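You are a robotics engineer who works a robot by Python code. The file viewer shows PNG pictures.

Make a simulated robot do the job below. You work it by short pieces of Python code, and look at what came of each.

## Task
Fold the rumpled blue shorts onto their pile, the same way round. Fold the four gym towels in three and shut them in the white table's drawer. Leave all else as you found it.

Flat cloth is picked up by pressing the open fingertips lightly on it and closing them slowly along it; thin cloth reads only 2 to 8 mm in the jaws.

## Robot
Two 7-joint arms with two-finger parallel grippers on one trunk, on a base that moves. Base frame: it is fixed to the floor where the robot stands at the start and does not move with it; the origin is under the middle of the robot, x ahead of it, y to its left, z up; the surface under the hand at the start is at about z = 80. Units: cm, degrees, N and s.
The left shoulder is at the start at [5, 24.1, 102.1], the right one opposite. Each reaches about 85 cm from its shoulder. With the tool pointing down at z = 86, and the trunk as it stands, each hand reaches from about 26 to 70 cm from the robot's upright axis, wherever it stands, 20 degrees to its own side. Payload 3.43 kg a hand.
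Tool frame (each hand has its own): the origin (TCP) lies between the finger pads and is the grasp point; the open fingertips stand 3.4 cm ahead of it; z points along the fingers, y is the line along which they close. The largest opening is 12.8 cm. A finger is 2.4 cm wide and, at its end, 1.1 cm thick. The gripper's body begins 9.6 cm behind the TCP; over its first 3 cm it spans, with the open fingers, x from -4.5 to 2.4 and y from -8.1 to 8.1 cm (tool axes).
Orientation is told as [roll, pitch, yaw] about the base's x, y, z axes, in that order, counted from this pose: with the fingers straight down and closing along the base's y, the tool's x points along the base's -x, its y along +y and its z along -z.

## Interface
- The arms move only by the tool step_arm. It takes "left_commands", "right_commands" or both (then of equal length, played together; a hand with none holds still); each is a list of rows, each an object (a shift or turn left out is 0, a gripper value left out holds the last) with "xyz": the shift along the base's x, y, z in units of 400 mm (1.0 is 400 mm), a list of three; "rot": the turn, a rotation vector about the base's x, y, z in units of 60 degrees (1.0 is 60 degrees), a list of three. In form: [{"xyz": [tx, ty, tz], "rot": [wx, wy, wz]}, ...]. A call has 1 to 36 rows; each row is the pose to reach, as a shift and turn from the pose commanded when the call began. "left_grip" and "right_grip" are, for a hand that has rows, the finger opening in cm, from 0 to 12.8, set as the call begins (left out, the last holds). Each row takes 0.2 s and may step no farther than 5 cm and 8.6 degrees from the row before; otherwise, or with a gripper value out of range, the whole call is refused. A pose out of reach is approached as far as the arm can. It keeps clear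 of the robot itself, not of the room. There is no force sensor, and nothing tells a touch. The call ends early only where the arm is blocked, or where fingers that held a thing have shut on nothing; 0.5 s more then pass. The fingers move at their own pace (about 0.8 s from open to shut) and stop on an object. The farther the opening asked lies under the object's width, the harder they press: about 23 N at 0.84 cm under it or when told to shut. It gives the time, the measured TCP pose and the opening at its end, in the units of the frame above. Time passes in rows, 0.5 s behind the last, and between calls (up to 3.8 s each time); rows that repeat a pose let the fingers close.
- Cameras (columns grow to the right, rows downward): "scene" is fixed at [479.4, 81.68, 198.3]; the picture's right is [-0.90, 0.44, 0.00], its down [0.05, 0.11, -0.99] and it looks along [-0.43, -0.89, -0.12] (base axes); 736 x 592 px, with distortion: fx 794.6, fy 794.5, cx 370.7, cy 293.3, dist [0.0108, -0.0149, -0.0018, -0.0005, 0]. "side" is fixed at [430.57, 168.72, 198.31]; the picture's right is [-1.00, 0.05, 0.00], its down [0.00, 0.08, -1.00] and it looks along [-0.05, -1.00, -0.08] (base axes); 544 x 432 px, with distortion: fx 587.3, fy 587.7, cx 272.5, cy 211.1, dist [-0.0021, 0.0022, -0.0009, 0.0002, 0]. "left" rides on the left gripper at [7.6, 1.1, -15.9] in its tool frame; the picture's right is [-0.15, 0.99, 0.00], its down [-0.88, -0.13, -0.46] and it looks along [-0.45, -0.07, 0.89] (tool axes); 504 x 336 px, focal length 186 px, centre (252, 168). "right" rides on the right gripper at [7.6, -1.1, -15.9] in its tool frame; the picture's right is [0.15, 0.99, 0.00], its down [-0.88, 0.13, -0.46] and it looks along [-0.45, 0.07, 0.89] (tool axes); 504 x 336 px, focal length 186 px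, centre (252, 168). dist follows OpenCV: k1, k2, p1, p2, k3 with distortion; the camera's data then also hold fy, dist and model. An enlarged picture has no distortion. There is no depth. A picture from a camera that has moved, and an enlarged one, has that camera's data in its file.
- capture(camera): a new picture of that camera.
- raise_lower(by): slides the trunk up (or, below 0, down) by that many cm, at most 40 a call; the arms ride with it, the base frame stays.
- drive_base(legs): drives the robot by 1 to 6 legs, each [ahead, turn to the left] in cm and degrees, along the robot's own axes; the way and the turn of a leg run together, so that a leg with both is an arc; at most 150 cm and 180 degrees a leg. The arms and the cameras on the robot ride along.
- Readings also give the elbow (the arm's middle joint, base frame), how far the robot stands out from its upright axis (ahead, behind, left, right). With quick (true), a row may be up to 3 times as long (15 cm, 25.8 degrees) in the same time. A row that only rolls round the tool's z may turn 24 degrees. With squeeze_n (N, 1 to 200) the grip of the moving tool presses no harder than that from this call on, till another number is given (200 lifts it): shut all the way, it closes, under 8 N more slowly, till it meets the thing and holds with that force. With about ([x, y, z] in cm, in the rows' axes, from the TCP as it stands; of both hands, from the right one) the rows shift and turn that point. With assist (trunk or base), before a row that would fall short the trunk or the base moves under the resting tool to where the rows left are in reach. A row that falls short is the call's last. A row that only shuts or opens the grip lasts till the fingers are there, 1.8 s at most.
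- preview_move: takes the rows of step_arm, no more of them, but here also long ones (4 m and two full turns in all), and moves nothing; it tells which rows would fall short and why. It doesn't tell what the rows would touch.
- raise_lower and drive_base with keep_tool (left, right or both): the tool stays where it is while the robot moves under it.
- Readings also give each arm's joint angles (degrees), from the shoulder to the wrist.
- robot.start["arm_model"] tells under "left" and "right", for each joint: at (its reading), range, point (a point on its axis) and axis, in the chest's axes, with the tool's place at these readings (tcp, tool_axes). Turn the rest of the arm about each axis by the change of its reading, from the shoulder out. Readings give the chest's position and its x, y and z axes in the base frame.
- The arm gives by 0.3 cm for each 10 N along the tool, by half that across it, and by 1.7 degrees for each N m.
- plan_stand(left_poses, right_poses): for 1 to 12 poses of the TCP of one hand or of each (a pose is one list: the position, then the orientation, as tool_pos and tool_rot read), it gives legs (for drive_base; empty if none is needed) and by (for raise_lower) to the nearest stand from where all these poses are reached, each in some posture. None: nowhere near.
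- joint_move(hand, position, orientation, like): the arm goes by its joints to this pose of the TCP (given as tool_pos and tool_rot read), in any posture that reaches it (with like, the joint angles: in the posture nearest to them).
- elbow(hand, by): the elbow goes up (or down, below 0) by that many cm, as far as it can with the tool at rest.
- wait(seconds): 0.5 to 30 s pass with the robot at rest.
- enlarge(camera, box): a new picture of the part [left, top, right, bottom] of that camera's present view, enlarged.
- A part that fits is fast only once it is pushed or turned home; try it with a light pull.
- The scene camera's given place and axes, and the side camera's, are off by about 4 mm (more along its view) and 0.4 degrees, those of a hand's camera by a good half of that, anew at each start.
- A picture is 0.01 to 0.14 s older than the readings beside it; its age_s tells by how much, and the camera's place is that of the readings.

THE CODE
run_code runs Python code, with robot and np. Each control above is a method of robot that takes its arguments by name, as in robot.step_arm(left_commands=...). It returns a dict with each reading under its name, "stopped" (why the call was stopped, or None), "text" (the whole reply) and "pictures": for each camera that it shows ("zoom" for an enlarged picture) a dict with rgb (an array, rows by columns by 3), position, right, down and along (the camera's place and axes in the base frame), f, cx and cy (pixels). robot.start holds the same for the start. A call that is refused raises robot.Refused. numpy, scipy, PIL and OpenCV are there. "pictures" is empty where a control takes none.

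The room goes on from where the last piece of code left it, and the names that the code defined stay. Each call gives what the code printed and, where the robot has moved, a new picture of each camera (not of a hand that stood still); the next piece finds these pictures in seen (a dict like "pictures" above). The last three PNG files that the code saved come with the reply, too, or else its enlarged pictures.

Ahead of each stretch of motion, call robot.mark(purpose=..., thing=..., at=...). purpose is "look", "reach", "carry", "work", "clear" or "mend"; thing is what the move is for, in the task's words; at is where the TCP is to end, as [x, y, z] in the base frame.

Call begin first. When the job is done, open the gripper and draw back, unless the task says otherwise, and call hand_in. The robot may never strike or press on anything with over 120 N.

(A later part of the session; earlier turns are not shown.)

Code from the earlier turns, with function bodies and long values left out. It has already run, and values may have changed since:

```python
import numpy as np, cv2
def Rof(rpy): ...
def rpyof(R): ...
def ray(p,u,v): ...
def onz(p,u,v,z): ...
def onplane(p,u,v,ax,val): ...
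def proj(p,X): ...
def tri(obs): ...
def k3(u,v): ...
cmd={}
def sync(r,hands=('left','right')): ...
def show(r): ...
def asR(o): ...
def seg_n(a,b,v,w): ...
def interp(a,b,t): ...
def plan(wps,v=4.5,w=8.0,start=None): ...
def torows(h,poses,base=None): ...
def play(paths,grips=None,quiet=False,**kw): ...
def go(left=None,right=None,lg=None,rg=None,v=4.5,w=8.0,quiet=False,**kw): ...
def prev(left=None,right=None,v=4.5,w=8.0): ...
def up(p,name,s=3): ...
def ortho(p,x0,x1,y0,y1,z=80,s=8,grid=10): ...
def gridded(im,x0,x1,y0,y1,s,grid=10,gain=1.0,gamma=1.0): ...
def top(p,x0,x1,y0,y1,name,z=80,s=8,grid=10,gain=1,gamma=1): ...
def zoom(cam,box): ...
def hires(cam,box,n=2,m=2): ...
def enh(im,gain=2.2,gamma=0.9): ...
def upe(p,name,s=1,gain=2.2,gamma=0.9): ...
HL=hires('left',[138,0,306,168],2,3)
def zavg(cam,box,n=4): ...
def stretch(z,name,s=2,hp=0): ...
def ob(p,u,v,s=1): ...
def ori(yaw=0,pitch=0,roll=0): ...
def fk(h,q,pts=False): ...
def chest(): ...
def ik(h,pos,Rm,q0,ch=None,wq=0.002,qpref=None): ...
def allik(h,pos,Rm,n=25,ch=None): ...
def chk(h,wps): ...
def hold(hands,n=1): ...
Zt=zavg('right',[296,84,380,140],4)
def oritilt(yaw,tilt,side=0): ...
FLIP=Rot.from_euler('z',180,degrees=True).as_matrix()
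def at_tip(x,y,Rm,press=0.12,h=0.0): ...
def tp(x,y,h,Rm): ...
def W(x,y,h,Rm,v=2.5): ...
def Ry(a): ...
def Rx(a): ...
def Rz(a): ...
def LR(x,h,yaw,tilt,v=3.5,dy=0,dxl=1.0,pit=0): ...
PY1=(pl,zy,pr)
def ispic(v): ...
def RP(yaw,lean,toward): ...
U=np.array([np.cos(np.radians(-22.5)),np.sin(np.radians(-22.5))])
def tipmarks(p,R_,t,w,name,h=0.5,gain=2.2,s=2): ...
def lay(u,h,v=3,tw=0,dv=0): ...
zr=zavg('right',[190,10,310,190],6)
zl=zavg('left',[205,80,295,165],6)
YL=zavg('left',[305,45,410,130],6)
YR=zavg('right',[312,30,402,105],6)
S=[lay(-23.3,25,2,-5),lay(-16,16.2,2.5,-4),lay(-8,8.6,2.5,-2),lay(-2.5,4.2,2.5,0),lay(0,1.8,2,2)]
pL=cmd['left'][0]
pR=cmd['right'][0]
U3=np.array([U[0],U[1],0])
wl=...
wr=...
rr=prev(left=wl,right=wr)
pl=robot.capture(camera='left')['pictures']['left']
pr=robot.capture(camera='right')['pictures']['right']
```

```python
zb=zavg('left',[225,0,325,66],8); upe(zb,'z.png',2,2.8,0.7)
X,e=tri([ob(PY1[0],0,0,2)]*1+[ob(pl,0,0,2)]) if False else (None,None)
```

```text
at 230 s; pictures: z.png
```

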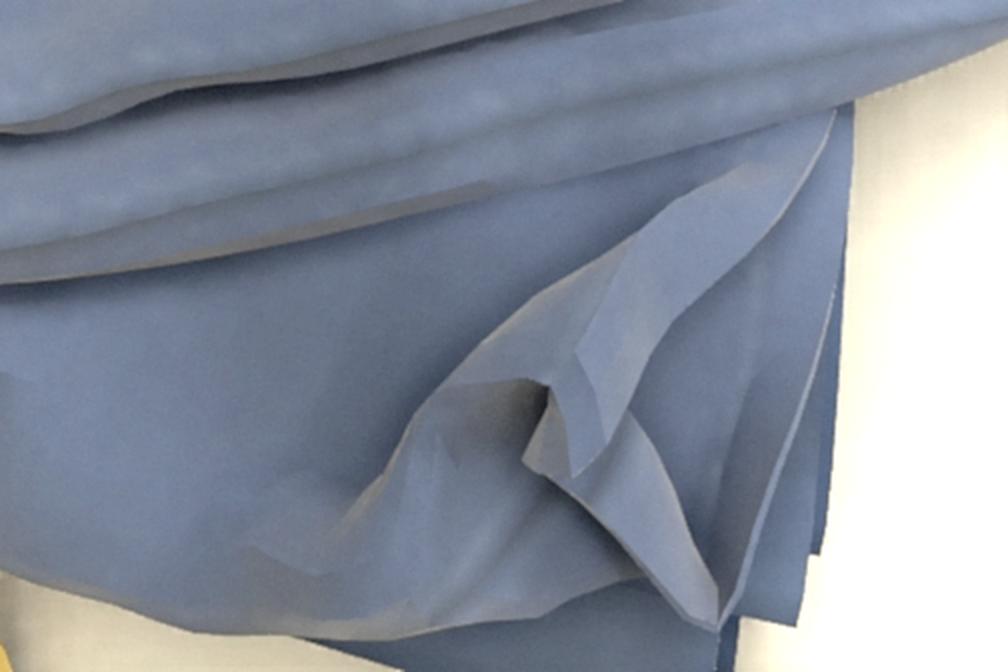

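```python
zl=zavg('left',[0,100,190,270],3); zr=zavg('right',[0,0,200,200],3)
upe(zl,'z.png',2,2.4,0.7); upe(zr,'z2.png',2,2.4,0.7)
print(zl['position'],zr['position'])
```

```text
[ 69.85 173.82 123.14] [ 63.13 141.13 125.36]
at 230 s; pictures: z.png, z2.png
```

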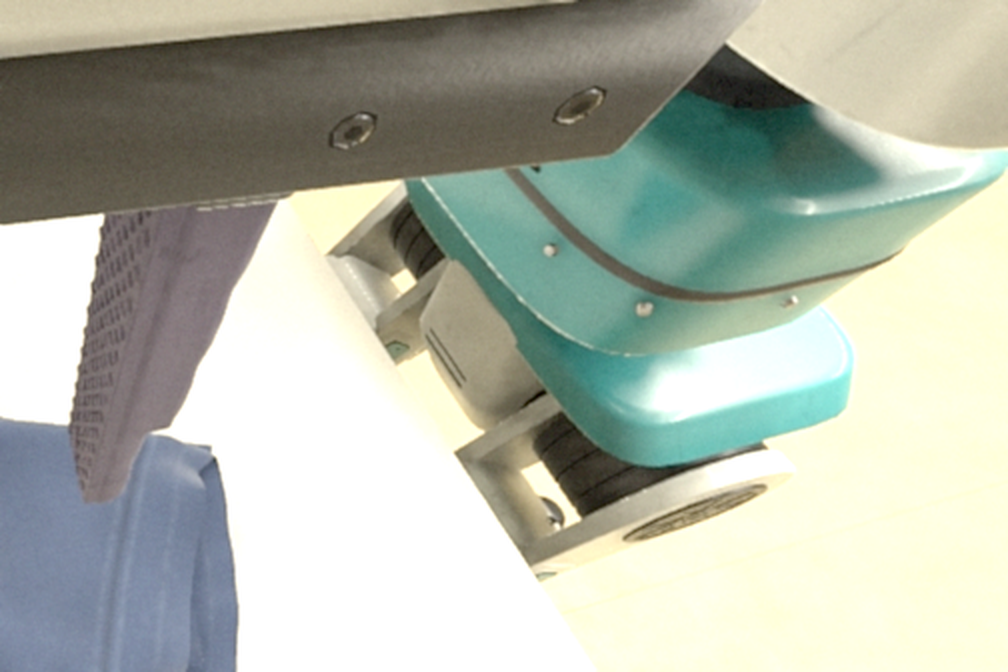

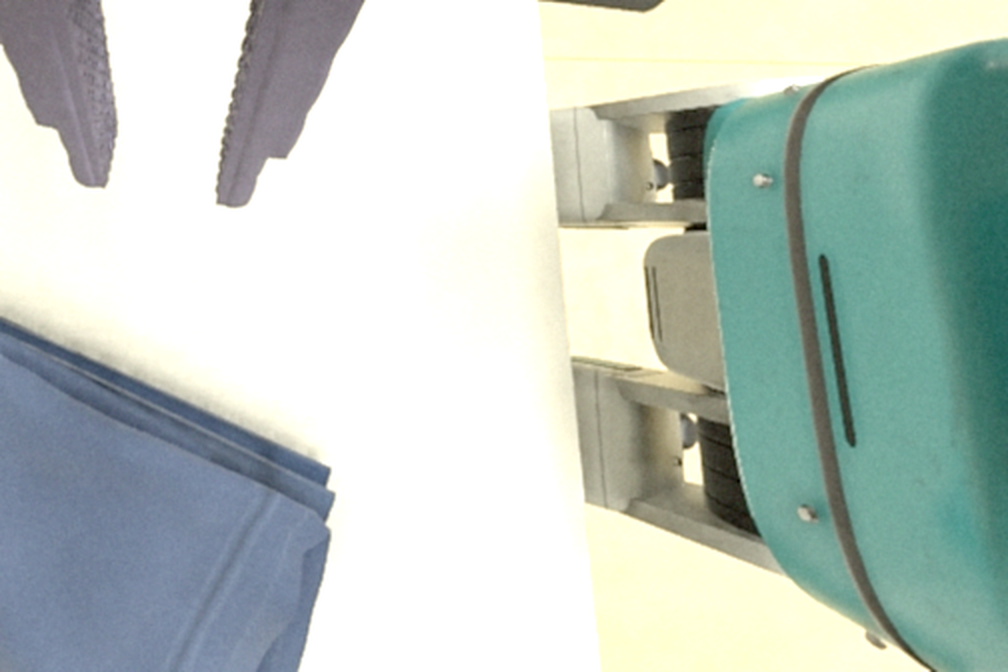

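```python
for a_,b_ in [((550,250),(807,513)),((644,309),(874,641)),((535,168),(852,443)),((466,386),(660,340)),((556,512),(690,430))]:
    X,e=tri([ob(zl,*a_,2),ob(zr,*b_,2)]); print((X-[20.06,144.45,0]).round(1),e)
for z in (70,75,80,85): print(z,(onz(*ob(zr,717,340,2),z)-[20.06,144.45,0]).round(1))
for z in (45,50,55,60): print(z,(onz(*ob(zr,645,290,2),z)-[20.06,144.45,0]).round(1),(onz(*ob(zl,640,465,2),z)-[20.06,144.45,0]).round(1))
```

```text
[13.6  7.8 91.5] [np.float64(0.25), np.float64(0.42)]
[11.5 12.8 91.6] [np.float64(0.81), np.float64(1.3)]
[13.7  4.  94.2] [np.float64(0.26), np.float64(0.37)]
[ 1.8  3.3 66. ] [np.float64(0.09), np.float64(0.09)]
[-8.9 13.3 53.7] [np.float64(0.37), np.float64(0.44)]
70 [ 0.1  2.6 70. ]
75 [ 3.9  2.  75. ]
80 [ 7.8  1.5 80. ]
85 [11.7  1.  85. ]
45 [-11.8  -0.   45. ] [-29.4   8.4  45. ]
50 [-8.3 -0.2 50. ] [-24.3   9.7  50. ]
55 [-4.9 -0.4 55. ] [-19.2  11.1  55. ]
60 [-1.5 -0.6 60. ] [-14.2  12.4  60. ]
at 230 s; pictures: none, as the robot has not moved
```

```python
robot.mark(purpose='reach',thing='orange gym towel',at=[80,68,83.4])
r=robot.drive_base(legs=[[-9.5,-90],[86,0],[9.5,91.3]]); sync(r); show(r)
pl=robot.capture(camera='left')['pictures']['left']; pr=robot.capture(camera='right')['pictures']['right']
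top(pl,35,95,35,90,'t.png',s=12,grid=5,gain=1.5,z=80.2); top(pr,35,95,25,80,'t2.png',s=12,grid=5,gain=1.7,z=80.2)
```

```text
left [67.07, 82.62, 108.02] [0.1, -5.0, -93.2] w 3.23 elb [44.2, 103.5, 126.7] q [127.0, 39.1, -108.9, 86.5, 121.4, -94.1, -50.2]
right [64.12, 55.54, 108.03] [0.0, 15.1, -93.2] w 3.42 elb [47.8, 24.0, 130.0] q [131.0, 28.7, -110.3, 94.4, -48.0, 75.9, -26.9]
t 242.3 base [19.8, 60.33, 1.8] chest [19.93, 60.48, 112.05] stopped None
at 242 s; pictures: scene, right, left, side, t.png, t2.png
```

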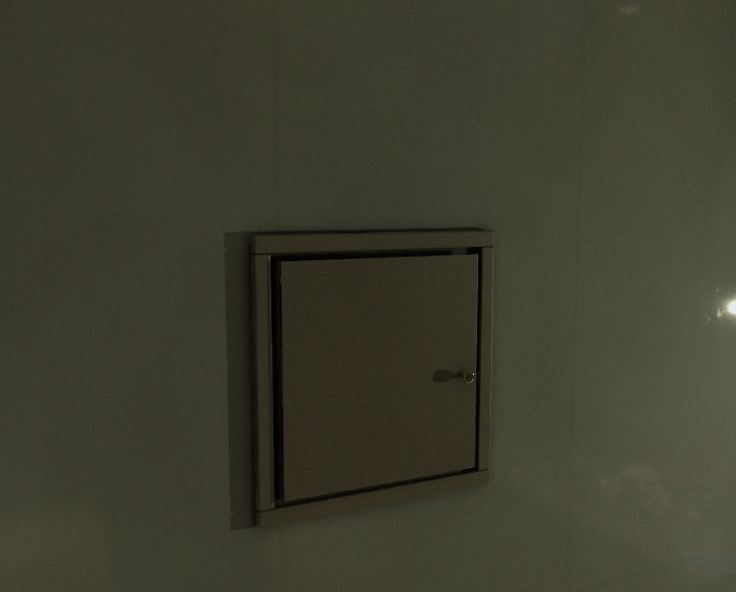

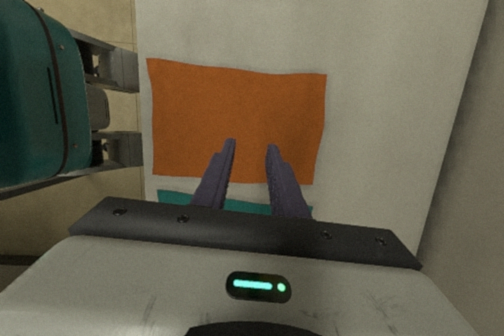

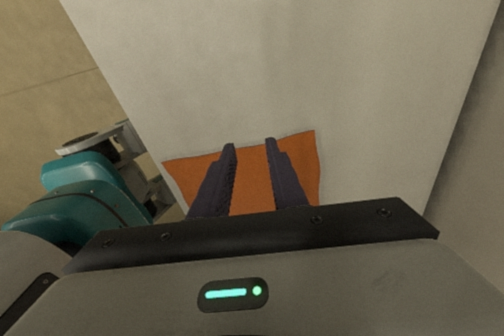

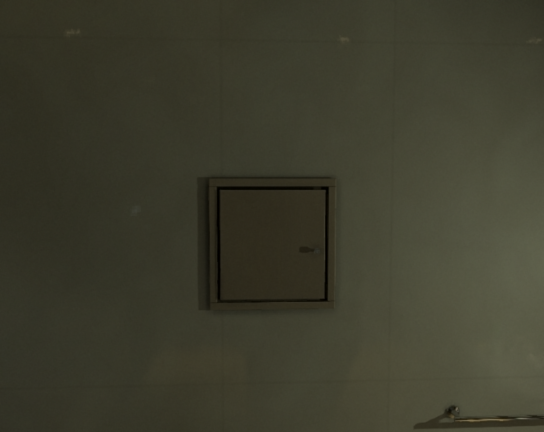

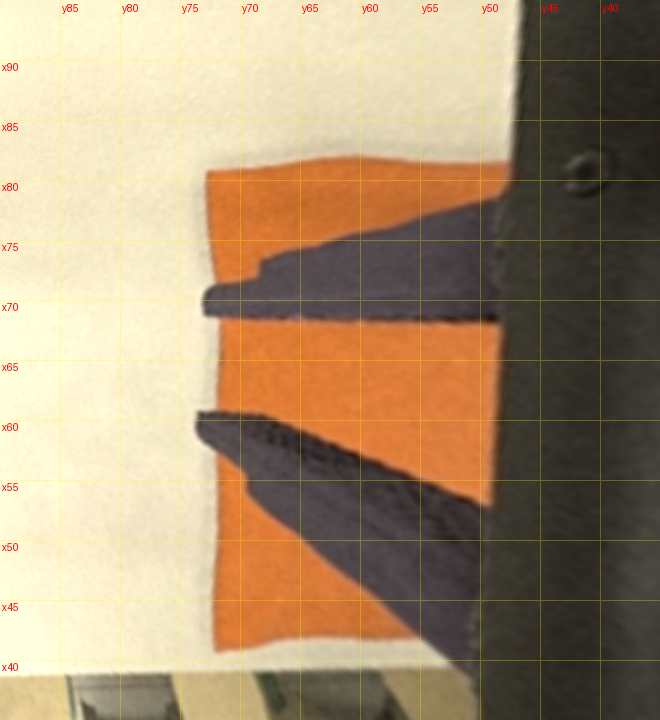

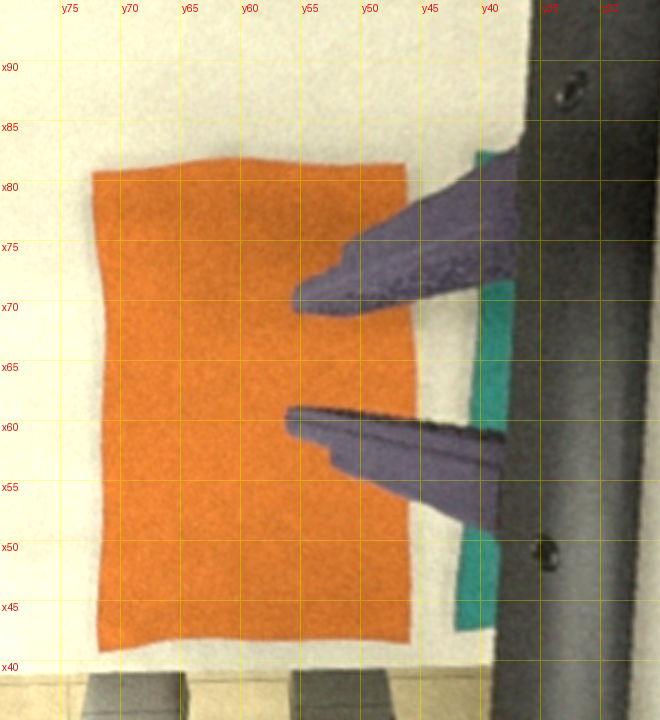

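```python
zt=zavg('right',[285,60,345,110],4); upe(zt,'z.png',2,1.8,0.8)
def towel_plan(nl,nr,fl_,fr_,inset=2.8):
    nl,nr,fl_,fr_=[np.array(p,float) for p in (nl,nr,fl_,fr_)]
    u=(fl_+fr_-nl-nr); L=np.linalg.norm(u)/2; u/=np.linalg.norm(u); v=np.array([-u[1],u[0]])
    return dict(u=u,v=v,L=L,yaw=np.degrees(np.arctan2(u[1],u[0])),nl=nl-inset*v,nr=nr+inset*v,fl=fl_-inset*v,fr=fr_+inset*v)
T=towel_plan((40.8,72),(41.4,45.9),(80.9,72.4),(81.3,46.3)); print(T)
lean={'left':-10,'right':10}
def RT(h,toward=2.5): return RP(T['yaw'],lean[h],toward)
g={'left':T['fl']-1.1*T['u'],'right':T['fr']-1.1*T['u']}
def down(h,p,Rm,press=0.12): 
    return (at_tip(p[0],p[1],Rm,press)+[0,0,0.05],Rm,1.5)
wps={h:[W(*(g[h]-3*T['u']),9,RT(h),4.5),W(*g[h],2.5,RT(h),3),down(h,g[h],RT(h))] for h in g}
def arc(h,p0,dist,hmax,hend,tw_end=0,n=None):
    pts=[(0.03,0.22),(0.17,0.62),(0.36,0.92),(0.55,1.0),(0.74,0.78),(0.90,0.42)]
    out=[W(*(p0-a*dist*T['u']),max(b*hmax,hend),RT(h,2.5+(tw_end-2.5)*a),3.2) for a,b in pts]
    out.append(W(*(p0-dist*T['u']),hend,RT(h,tw_end),2.2)); return out
a1={h:arc(h,g[h],20,8.5,1.2,-10) for h in g}
rr=prev(left=wps['left']+a1['left'],right=wps['right']+a1['right'])
if 'every row' in rr['text']:
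    robot.mark(purpose='reach',thing='orange gym towel',at=list(wps['left'][-1][0]))
    r=go(left=wps['left'],right=wps['right'],lg=4.2,rg=4.2)
    upe(zavg('left',[170,70,350,190]),'l.png',2,2.0,0.8); upe(zavg('right',[160,70,340,190]),'r.png',2,2.0,0.8)
```

```text
{'u': array([1.  , 0.01]), 'v': array([-0.01,  1.  ]), 'L': np.float64(40.0019999500025), 'yaw': np.float64(0.572938697683489), 'nl': array([40.83, 69.2 ]), 'nr': array([41.37, 48.7 ]), 'fl': array([80.93, 69.6 ]), 'fr': array([81.27, 49.1 ])}
every row is in reach
left [79.94, 70.16, 83.67] [-2.3, -10.0, -89.0] w 4.22 elb [55.0, 88.3, 113.0] q [93.3, 8.1, -112.8, 44.8, 118.6, -73.7, -59.7]
right [80.32, 48.54, 83.73] [-2.6, 10.1, -89.9] w 4.26 elb [56.0, 30.3, 114.3] q [96.2, 16.7, -117.2, 52.0, -58.5, 71.4, -60.8]
t 244.7 base [19.8, 60.33, 1.8] chest [19.84, 60.48, 111.95] stopped None
at 245 s; pictures: scene, right, left, side, z.png, l.png, r.png
```

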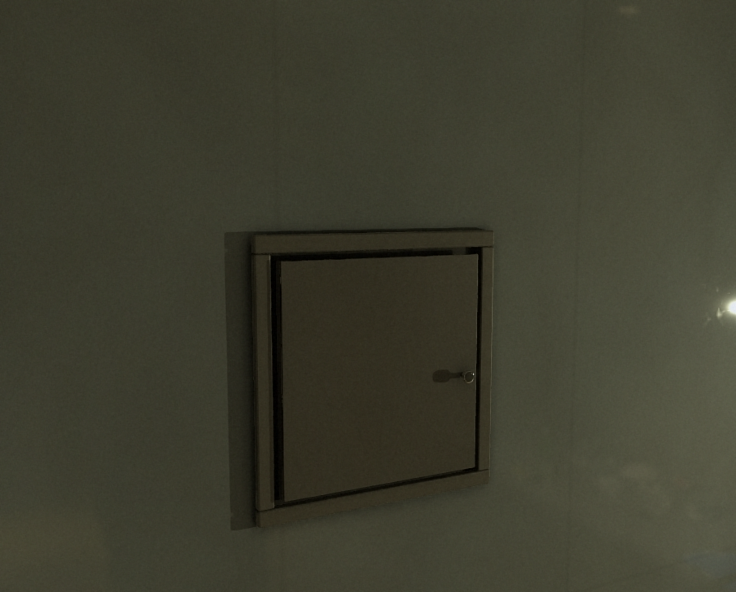

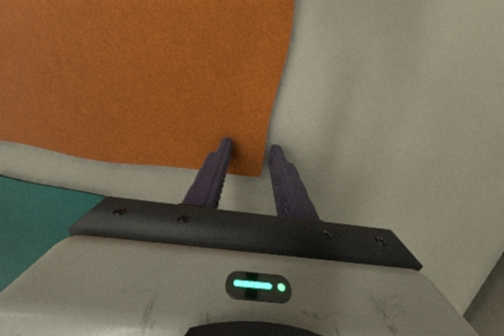

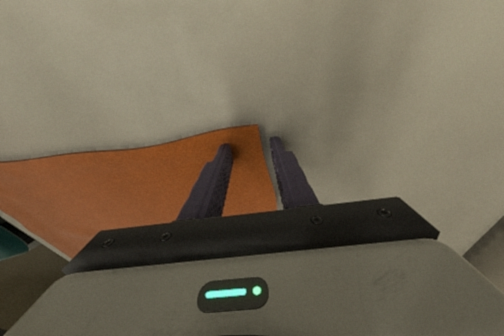

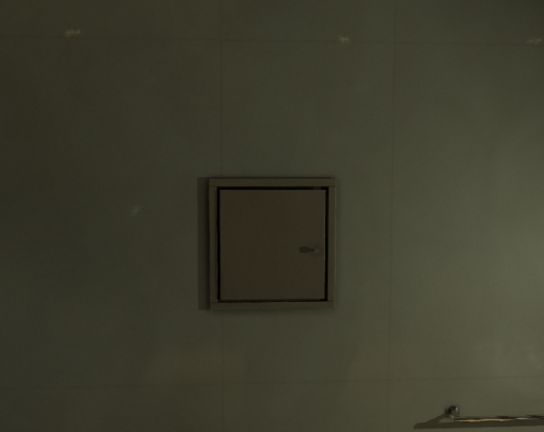

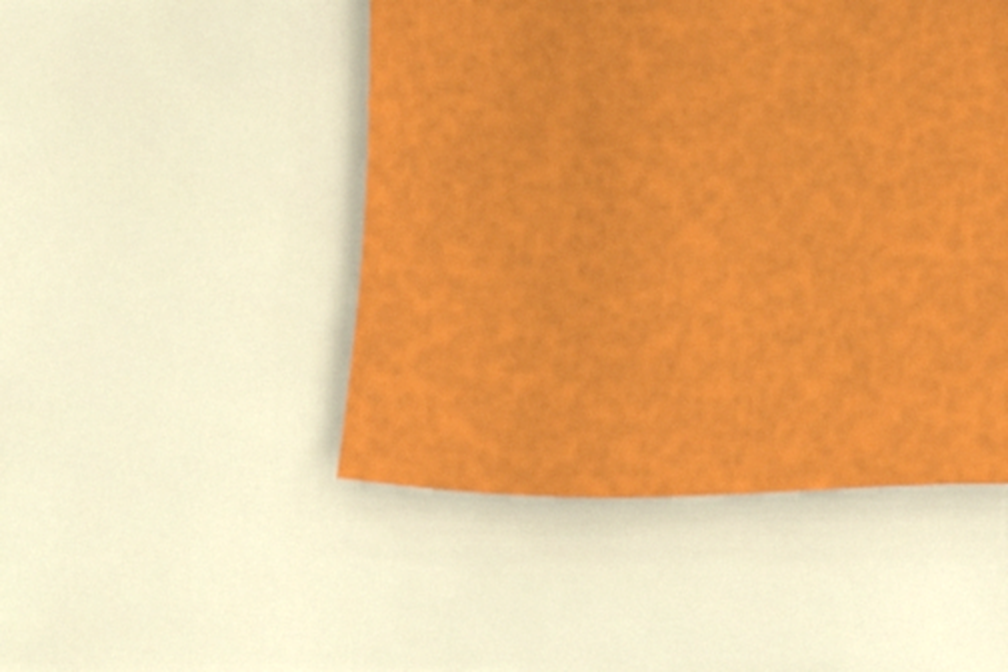

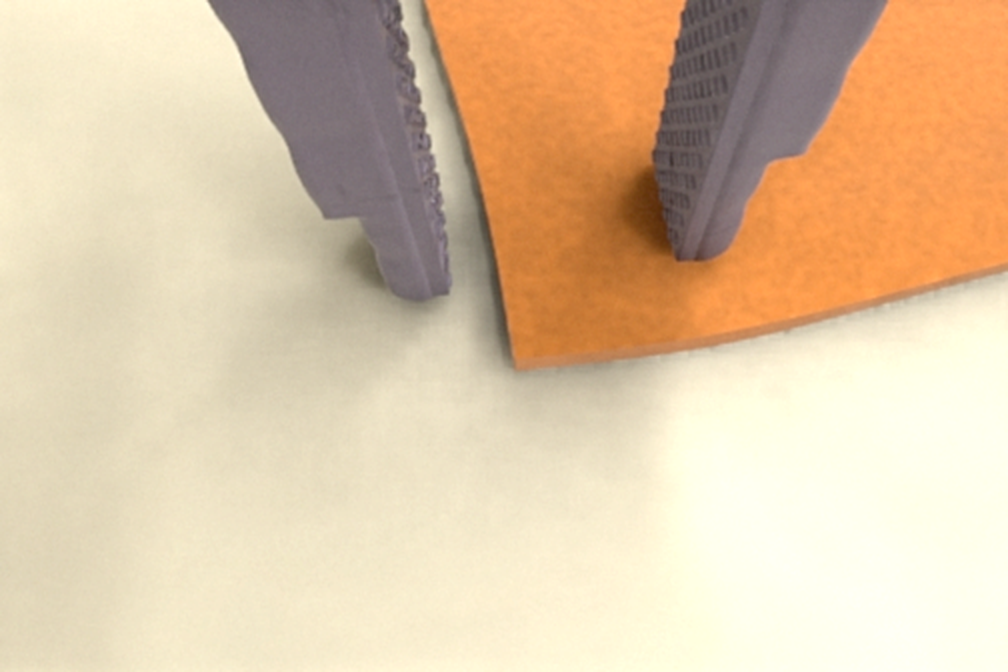

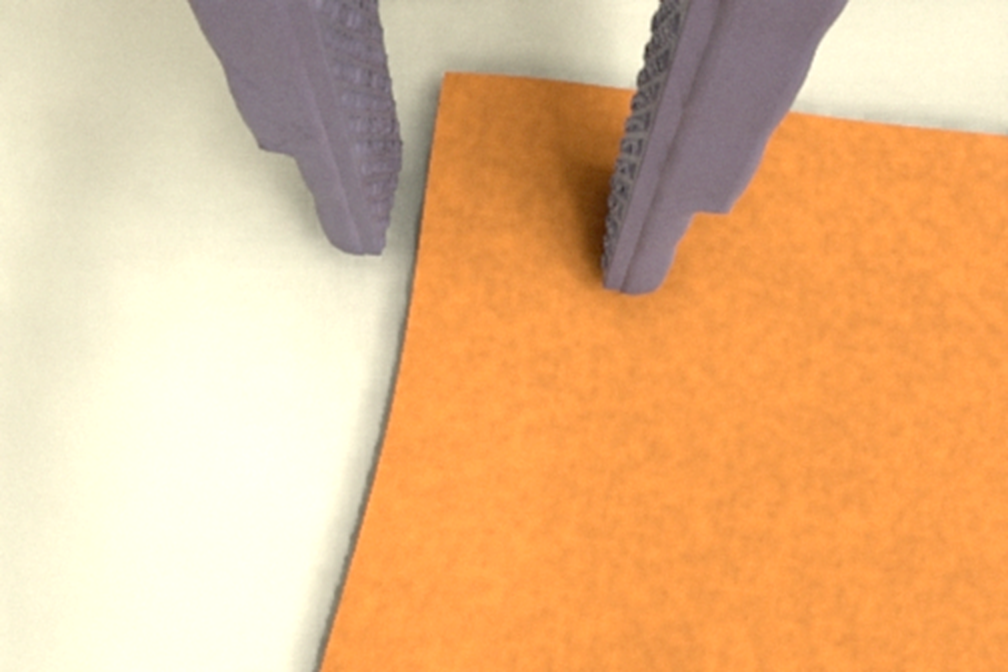

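```python
upe(YR,'z.png',2,1.9,0.8); print(YR['position'],YL['position'],YR['f'],YL['f'])
upe(HL,'z2.png',1,1.7,0.8)
upe(Zt,'z3.png',2,1.7,0.8)
```

```text
[ 53.92 161.43 132.55] [ 63.55 179.66 132.43] 835.0 736.8
at 245 s; pictures: z.png, z2.png, z3.png
```

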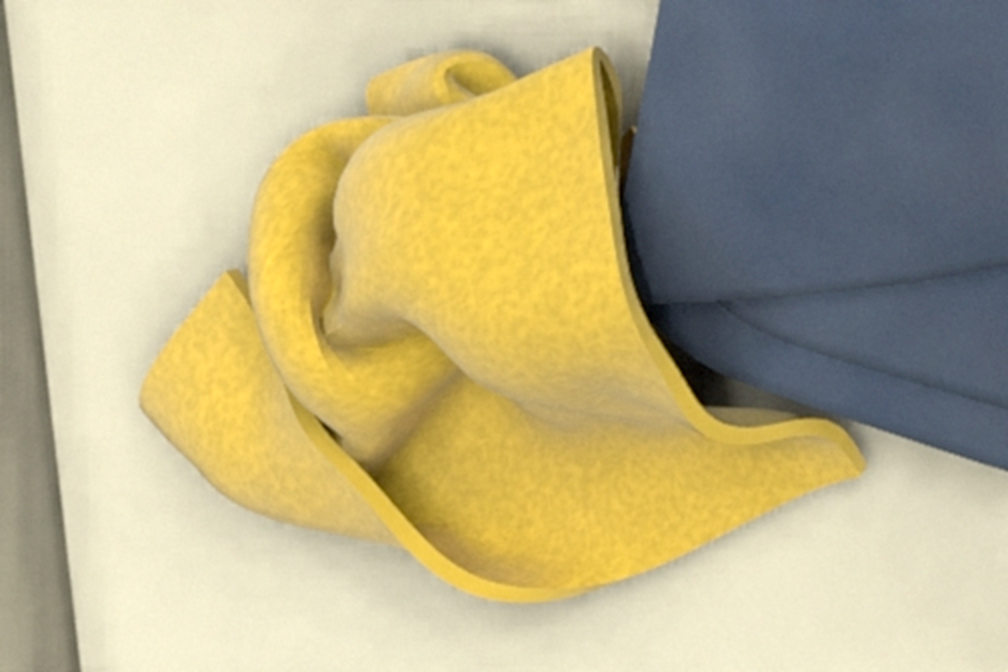

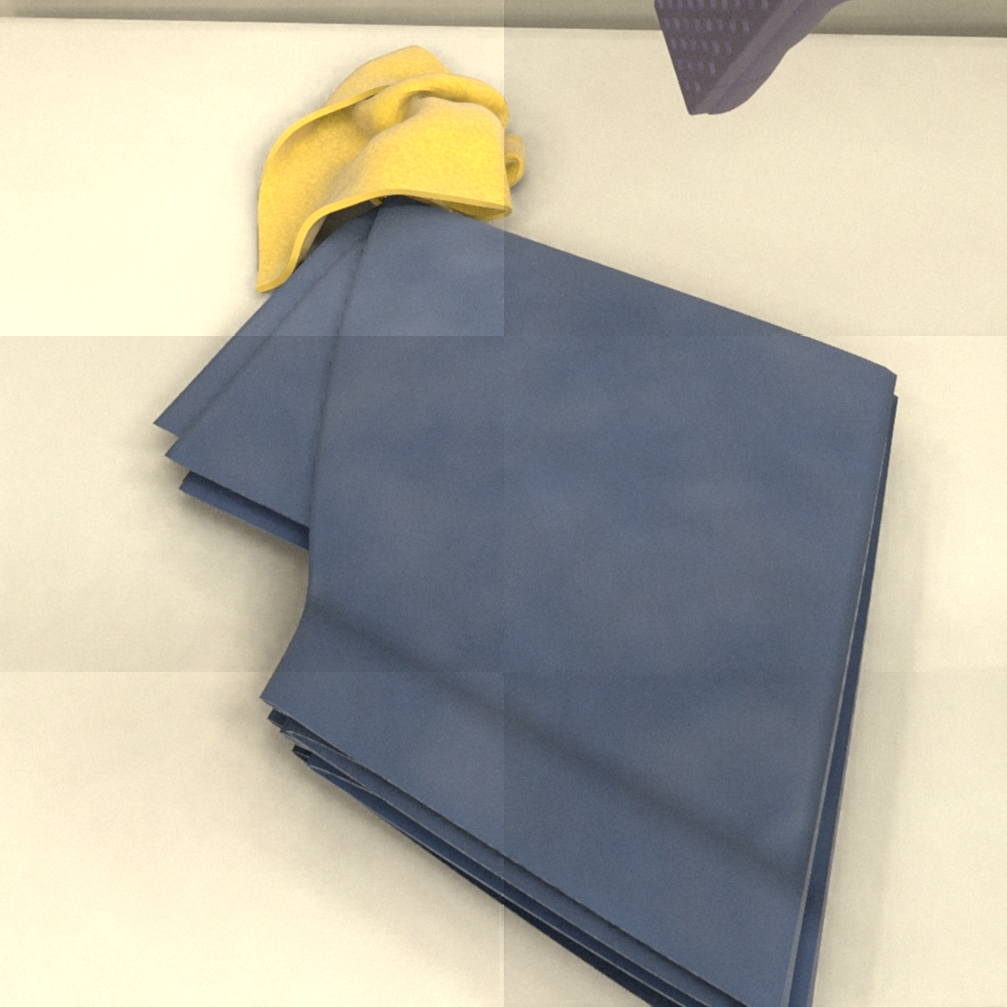

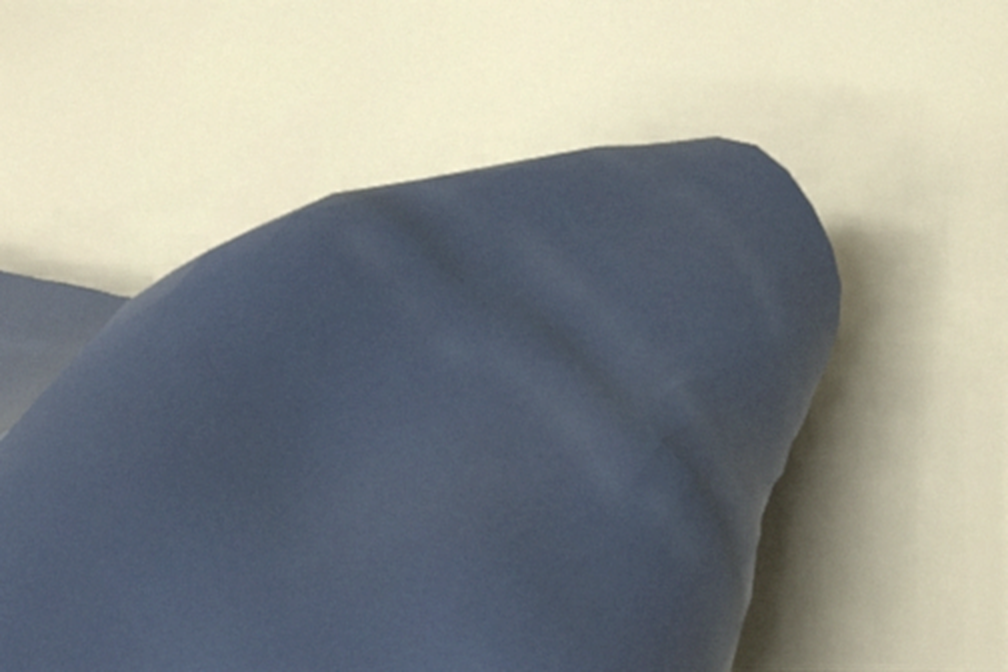

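```python
def dens(P,n=400):
    P=np.array(P,float); s=np.r_[0,np.cumsum(np.linalg.norm(np.diff(P,axis=0),axis=1))]
    from scipy.interpolate import CubicSpline
    return CubicSpline(s,P)(np.linspace(0,s[-1],n))
def curve(PA,ca,PB,cb,n=14):
    A_=dens(ca,n); B_=dens(cb,300); out=[]
    for i,a_ in enumerate(A_):
        best=None
        for j,b_ in enumerate(B_):
            if abs(j/299-i/(n-1))>0.2: continue
            X,e=tri([ob(PA,*a_,2),ob(PB,*b_,2)]); c=sum(e)+15*abs(j/299-i/(n-1))
            if best is None or c<best[0]: best=(c,X,e)
        out.append(best[1]); print(best[1].round(1),best[2])
    out=np.array(out); print('len',np.linalg.norm(np.diff(out,axis=0),axis=1).sum())
for nm,a_,b_ in [('A',(875,370),(864,468)),('B',(214,401),(230,272)),('C',(538,46),(595,48))]:
    print(nm,tri([ob(YL,*a_,2),ob(YR,*b_,2)]))
curve(YL,[(875,370),(790,440),(700,525),(620,572),(550,585),(480,567),(400,522),(320,473),(260,428),(214,401)],YR,[(864,468),(780,505),(690,550),(600,584),(520,595),(450,570),(390,515),(330,445),(270,355),(230,272)])
curve(YL,[(875,370),(830,329),(770,333),(720,316),(660,245),(600,170),(538,46)],YR,[(864,468),(820,427),(760,435),(710,425),(660,355),(615,240),(595,48)])
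```

```text
A (array([ 85.16, 179.19,  78.79]), [np.float64(0.09), np.float64(0.17)])
B (array([104.74, 168.63,  80.32]), [np.float64(0.48), np.float64(0.45)])
C (array([ 88.94, 164.37,  82.99]), [np.float64(0.14), np.float64(0.2)])
[ 85.2 179.2  78.8] [np.float64(0.09), np.float64(0.17)]
[ 86.9 179.4  79.2] [np.float64(0.12), np.float64(0.19)]
[ 88.8 179.8  79.3] [np.float64(0.1), np.float64(0.17)]
[ 90.7 180.2  79.2] [np.float64(0.21), np.float64(0.26)]
[ 92.5 180.5  79.2] [np.float64(0.25), np.float64(0.29)]
[ 94.2 180.6  79.6] [np.float64(0.26), np.float64(0.28)]
[ 95.6 180.1  80.5] [np.float64(0.07), np.float64(0.17)]
[ 96.9 179.2  81.3] [np.float64(0.16), np.float64(0.23)]
[ 97.9 177.7  81.9] [np.float64(0.07), np.float64(0.15)]
[ 98.8 176.   82.2] [np.float64(0.05), np.float64(0.16)]
[ 99.8 174.4  82.4] [np.float64(0.23), np.float64(0.24)]
[101.1 172.6  82.2] [np.float64(0.2), np.float64(0.27)]
[102.4 170.7  81.8] [np.float64(0.17), np.float64(0.25)]
[104.7 168.6  80.3] [np.float64(0.48), np.float64(0.45)]
len 26.520839454671744
[ 85.2 179.2  78.8] [np.float64(0.09), np.float64(0.17)]
[ 85.  177.7  79.9] [np.float64(0.1), np.float64(0.17)]
[ 85.6 177.   80.8] [np.float64(0.16), np.float64(0.21)]
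[ 86.2 176.6  82.1] [np.float64(0.2), np.float64(0.26)]
[ 86.5 175.8  83.5] [np.float64(0.11), np.float64(0.18)]
[ 86.7 174.8  84.4] [np.float64(0.09), np.float64(0.17)]
[ 86.7 173.7  85.2] [np.float64(0.12), np.float64(0.18)]
[ 86.7 172.6  85.6] [np.float64(0.12), np.float64(0.18)]
[ 86.9 171.4  85.8] [np.float64(0.15), np.float64(0.21)]
[ 87.2 170.2  85.7] [np.float64(0.02), np.float64(0.14)]
[ 87.7 168.9  85.3] [np.float64(0.11), np.float64(0.17)]
[ 88.2 167.5  84.7] [np.float64(0.03), np.float64(0.14)]
[ 88.7 166.   83.8] [np.float64(0.07), np.float64(0.15)]
[ 88.9 164.4  83. ] [np.float64(0.14), np.float64(0.2)]
len 19.332523236237314
at 245 s; pictures: none, as the robot has not moved
```

```python
r=play(hold(['left','right'],1),{'left':0,'right':0},squeeze_n=30)
upe(zavg('left',[170,70,350,190]),'l.png',2,2.0,0.8); upe(zavg('right',[160,70,340,190]),'r.png',2,2.0,0.8)
pr=robot.capture(camera='right')['pictures']['right']; top(pr,35,95,35,85,'t2.png',s=12,grid=5,gain=1.7,z=80.3)
```

```text
left [79.92, 70.19, 83.74] [-2.5, -10.1, -89.1] w 0.46 elb [55.0, 88.2, 112.9] q [93.3, 8.0, -112.6, 44.4, 118.7, -74.0, -60.0]
right [80.3, 48.63, 83.8] [-2.4, 10.0, -89.9] w 0.46 elb [56.0, 30.2, 114.4] q [96.5, 16.8, -117.3, 52.5, -58.7, 71.1, -60.3]
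t 245.9 base [19.8, 60.33, 1.8] chest [19.83, 60.51, 111.93] stopped None
at 246 s; pictures: scene, right, left, side, l.png, r.png, t2.png
```

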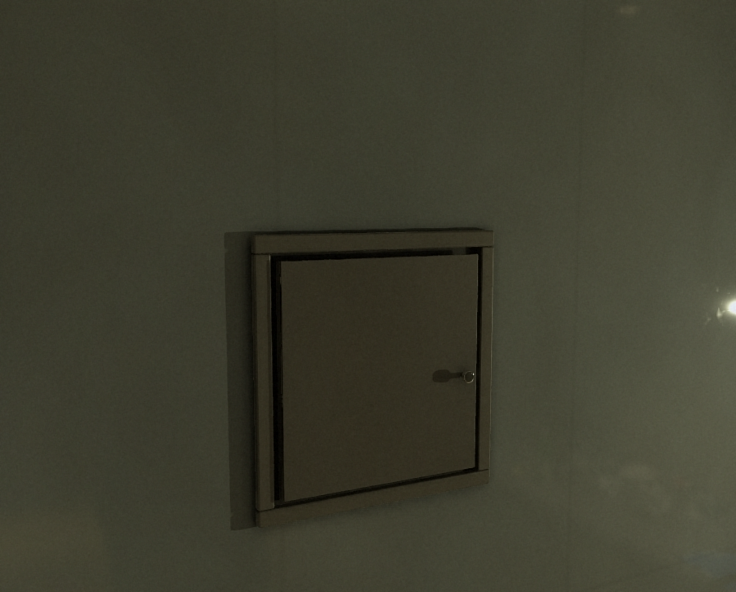

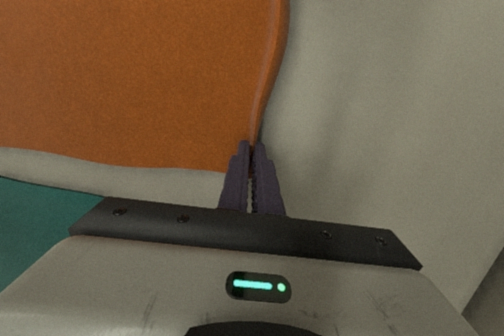

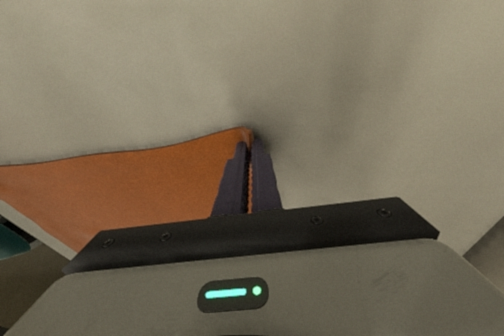

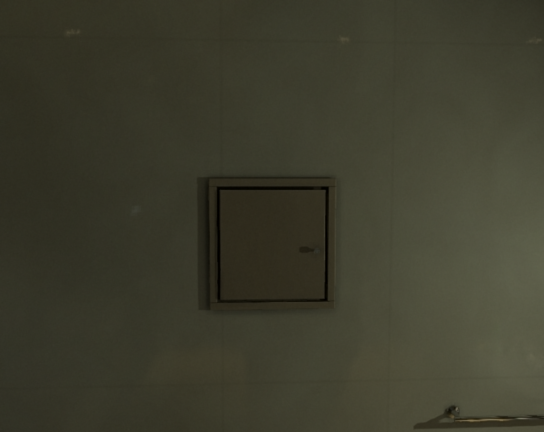

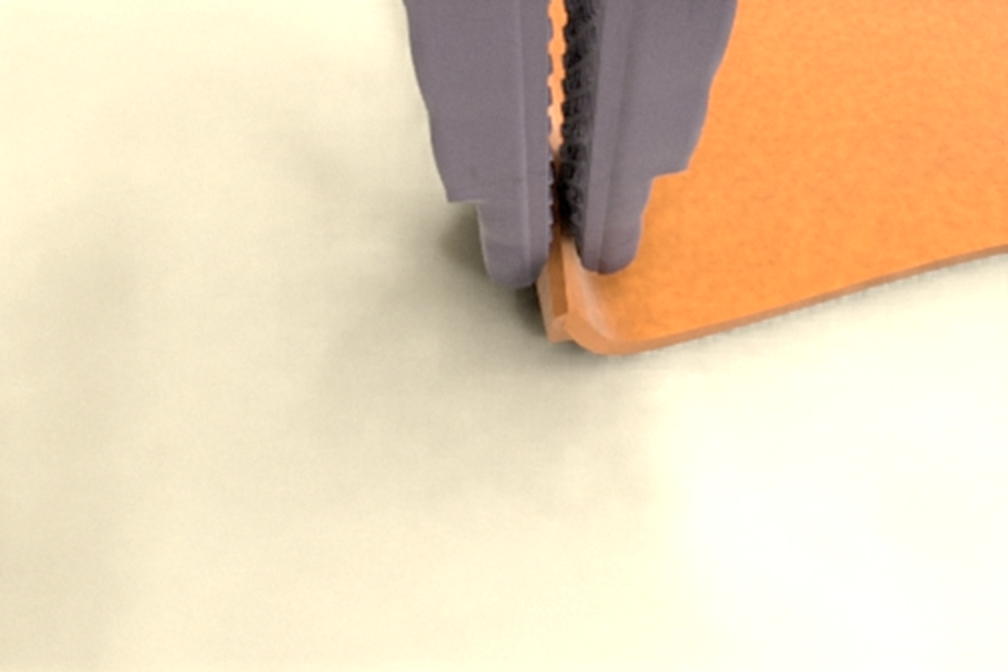

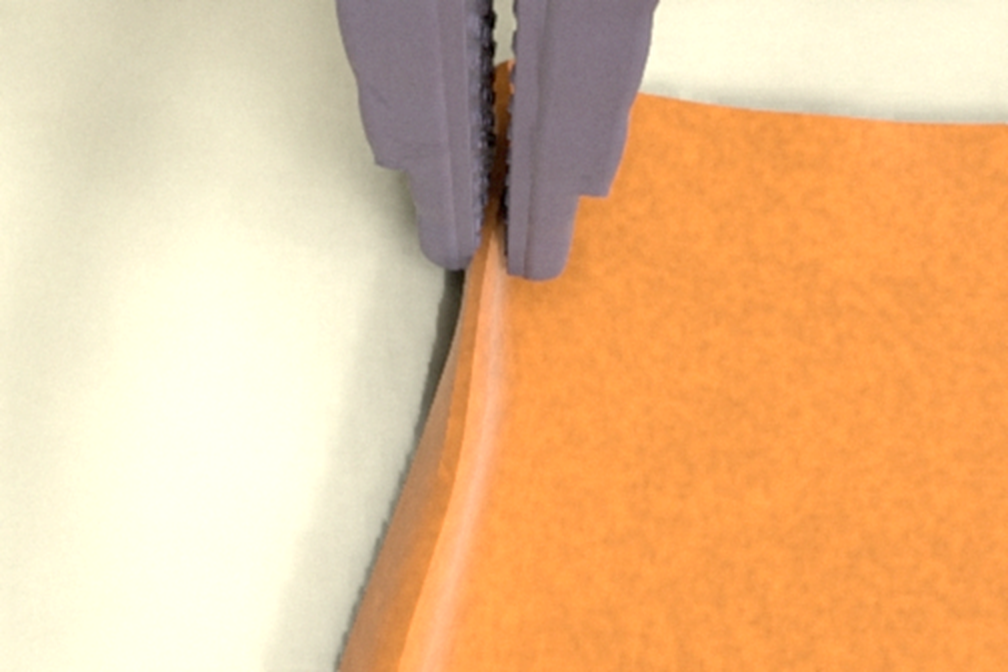

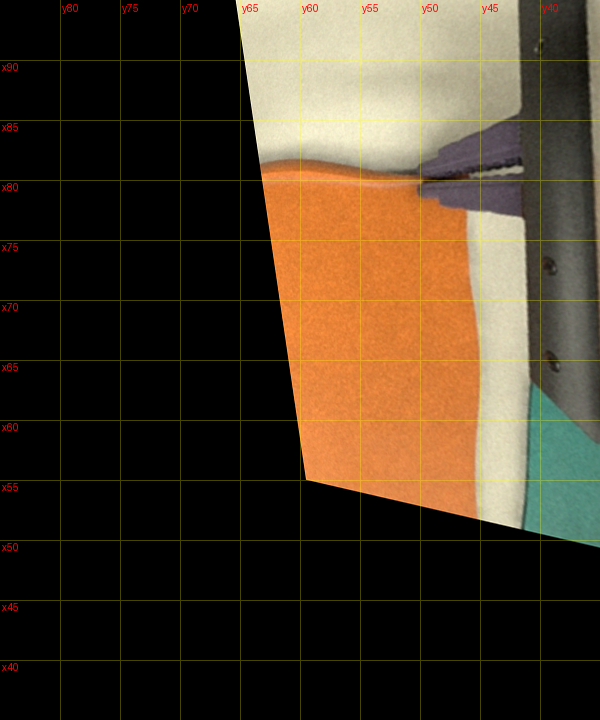

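```python
a1={h:arc(h,g[h],19,8.0,1.2,-12) for h in g}
robot.mark(purpose='work',thing='orange gym towel',at=list(a1['left'][-1][0]))
r=go(left=a1['left'],right=a1['right'],squeeze_n=200)
pl=robot.capture(camera='left')['pictures']['left']; pr=robot.capture(camera='right')['pictures']['right']
upe(zavg('left',[130,70,370,215]),'l.png',2,1.8,0.8); upe(zavg('right',[110,0,400,200]),'r.png',2,1.8,0.8)
top(pr,35,95,35,85,'t2.png',s=12,grid=5,gain=1.7,z=80.5)
```

```text
left [60.08, 69.97, 84.45] [12.1, -9.8, -91.8] w 0.46 elb [49.6, 99.8, 121.6] q [112.6, 30.4, -124.8, 121.7, 82.3, -49.9, -1.0]
right [60.51, 48.34, 84.47] [12.0, 9.8, -87.4] w 0.46 elb [49.2, 18.1, 120.7] q [113.4, 41.1, -126.8, 125.7, -99.4, 51.7, -4.8]
t 248.9 base [19.8, 60.33, 1.8] chest [19.96, 60.5, 112.07] stopped None
at 249 s; pictures: scene, right, left, side, l.png, r.png, t2.png
```

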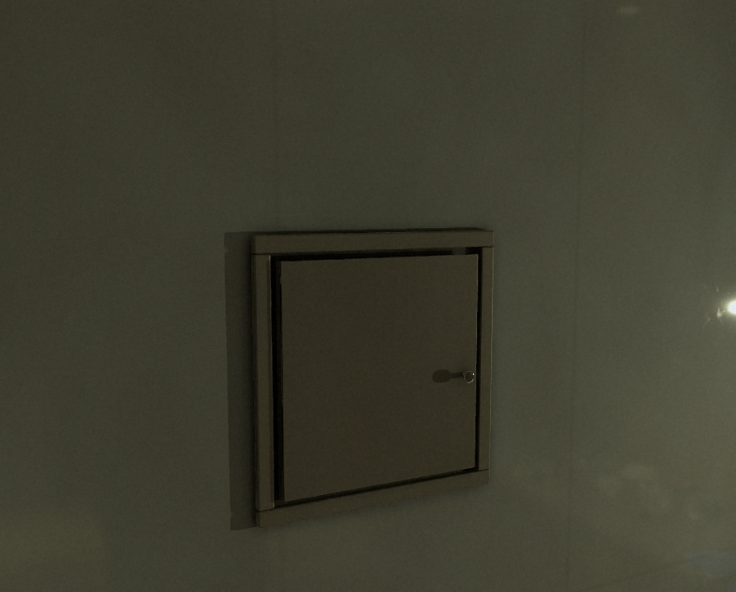

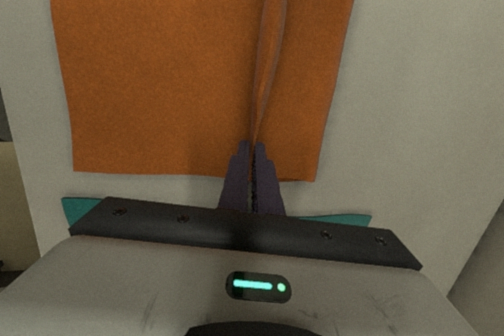

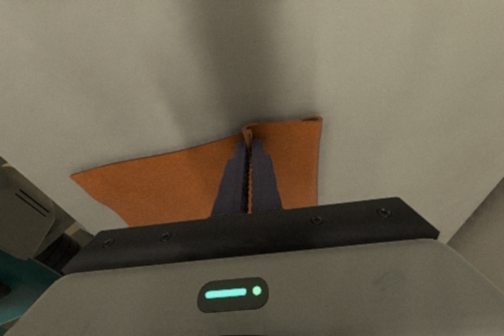

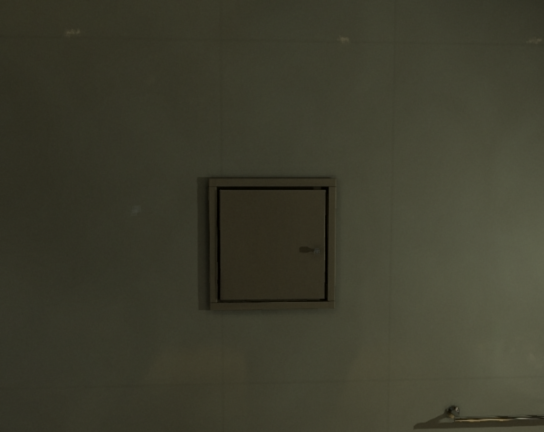

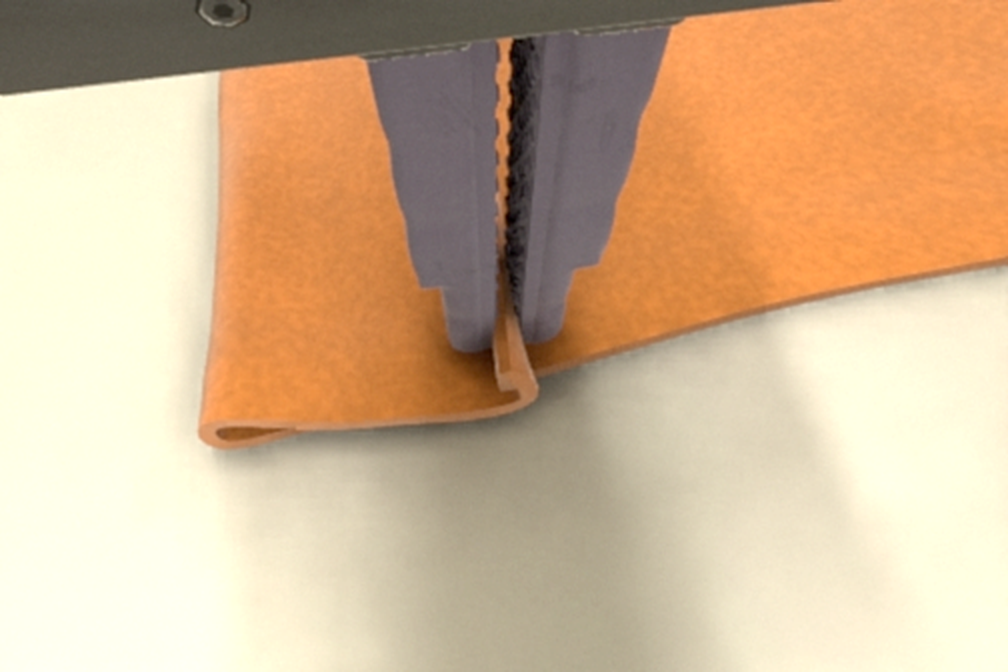

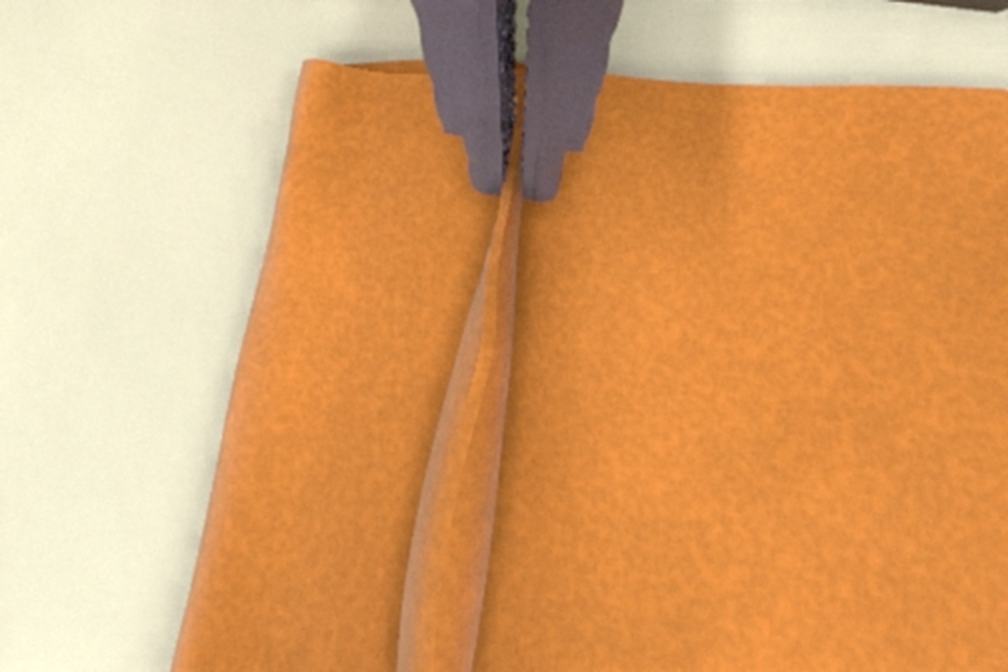

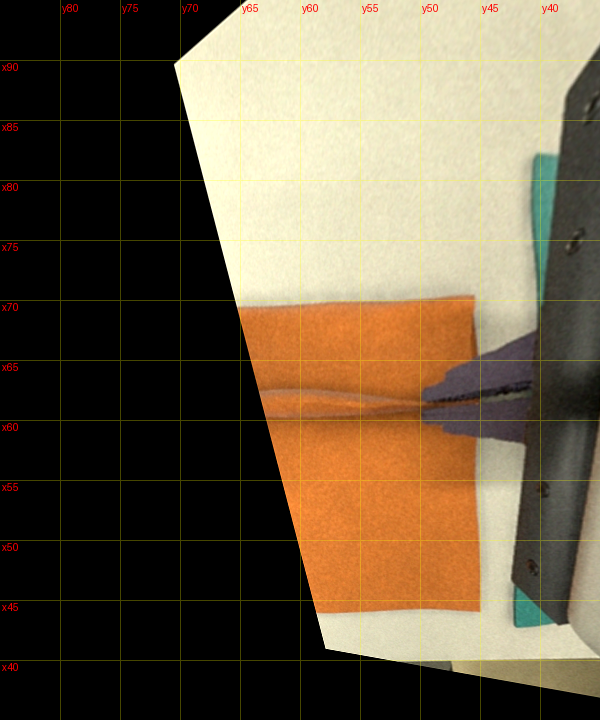

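```python
robot.mark(purpose='clear',thing='orange gym towel',at=[60,70,86])
r=play({h:[(cmd[h][0]+[0,0,k],cmd[h][1]) for k in (0,0,0.1,0.3)] for h in ('left','right')},{'left':4.6,'right':4.6})
upe(zavg('left',[130,70,370,215]),'l.png',2,1.8,0.8); upe(zavg('right',[110,0,400,200]),'r.png',2,1.8,0.8)
```

```text
left [60.13, 70.01, 84.74] [12.0, -9.9, -91.8] w 4.64 elb [49.5, 100.0, 121.7] q [112.8, 30.7, -124.4, 121.6, 83.1, -50.2, -1.7]
right [60.47, 48.36, 84.74] [12.3, 9.6, -87.4] w 4.6 elb [49.1, 18.1, 120.8] q [113.8, 41.1, -126.6, 126.0, -99.5, 52.1, -4.5]
t 250.7 base [19.8, 60.33, 1.8] chest [19.95, 60.5, 112.07] stopped None
at 251 s; pictures: scene, right, left, side, l.png, r.png
```

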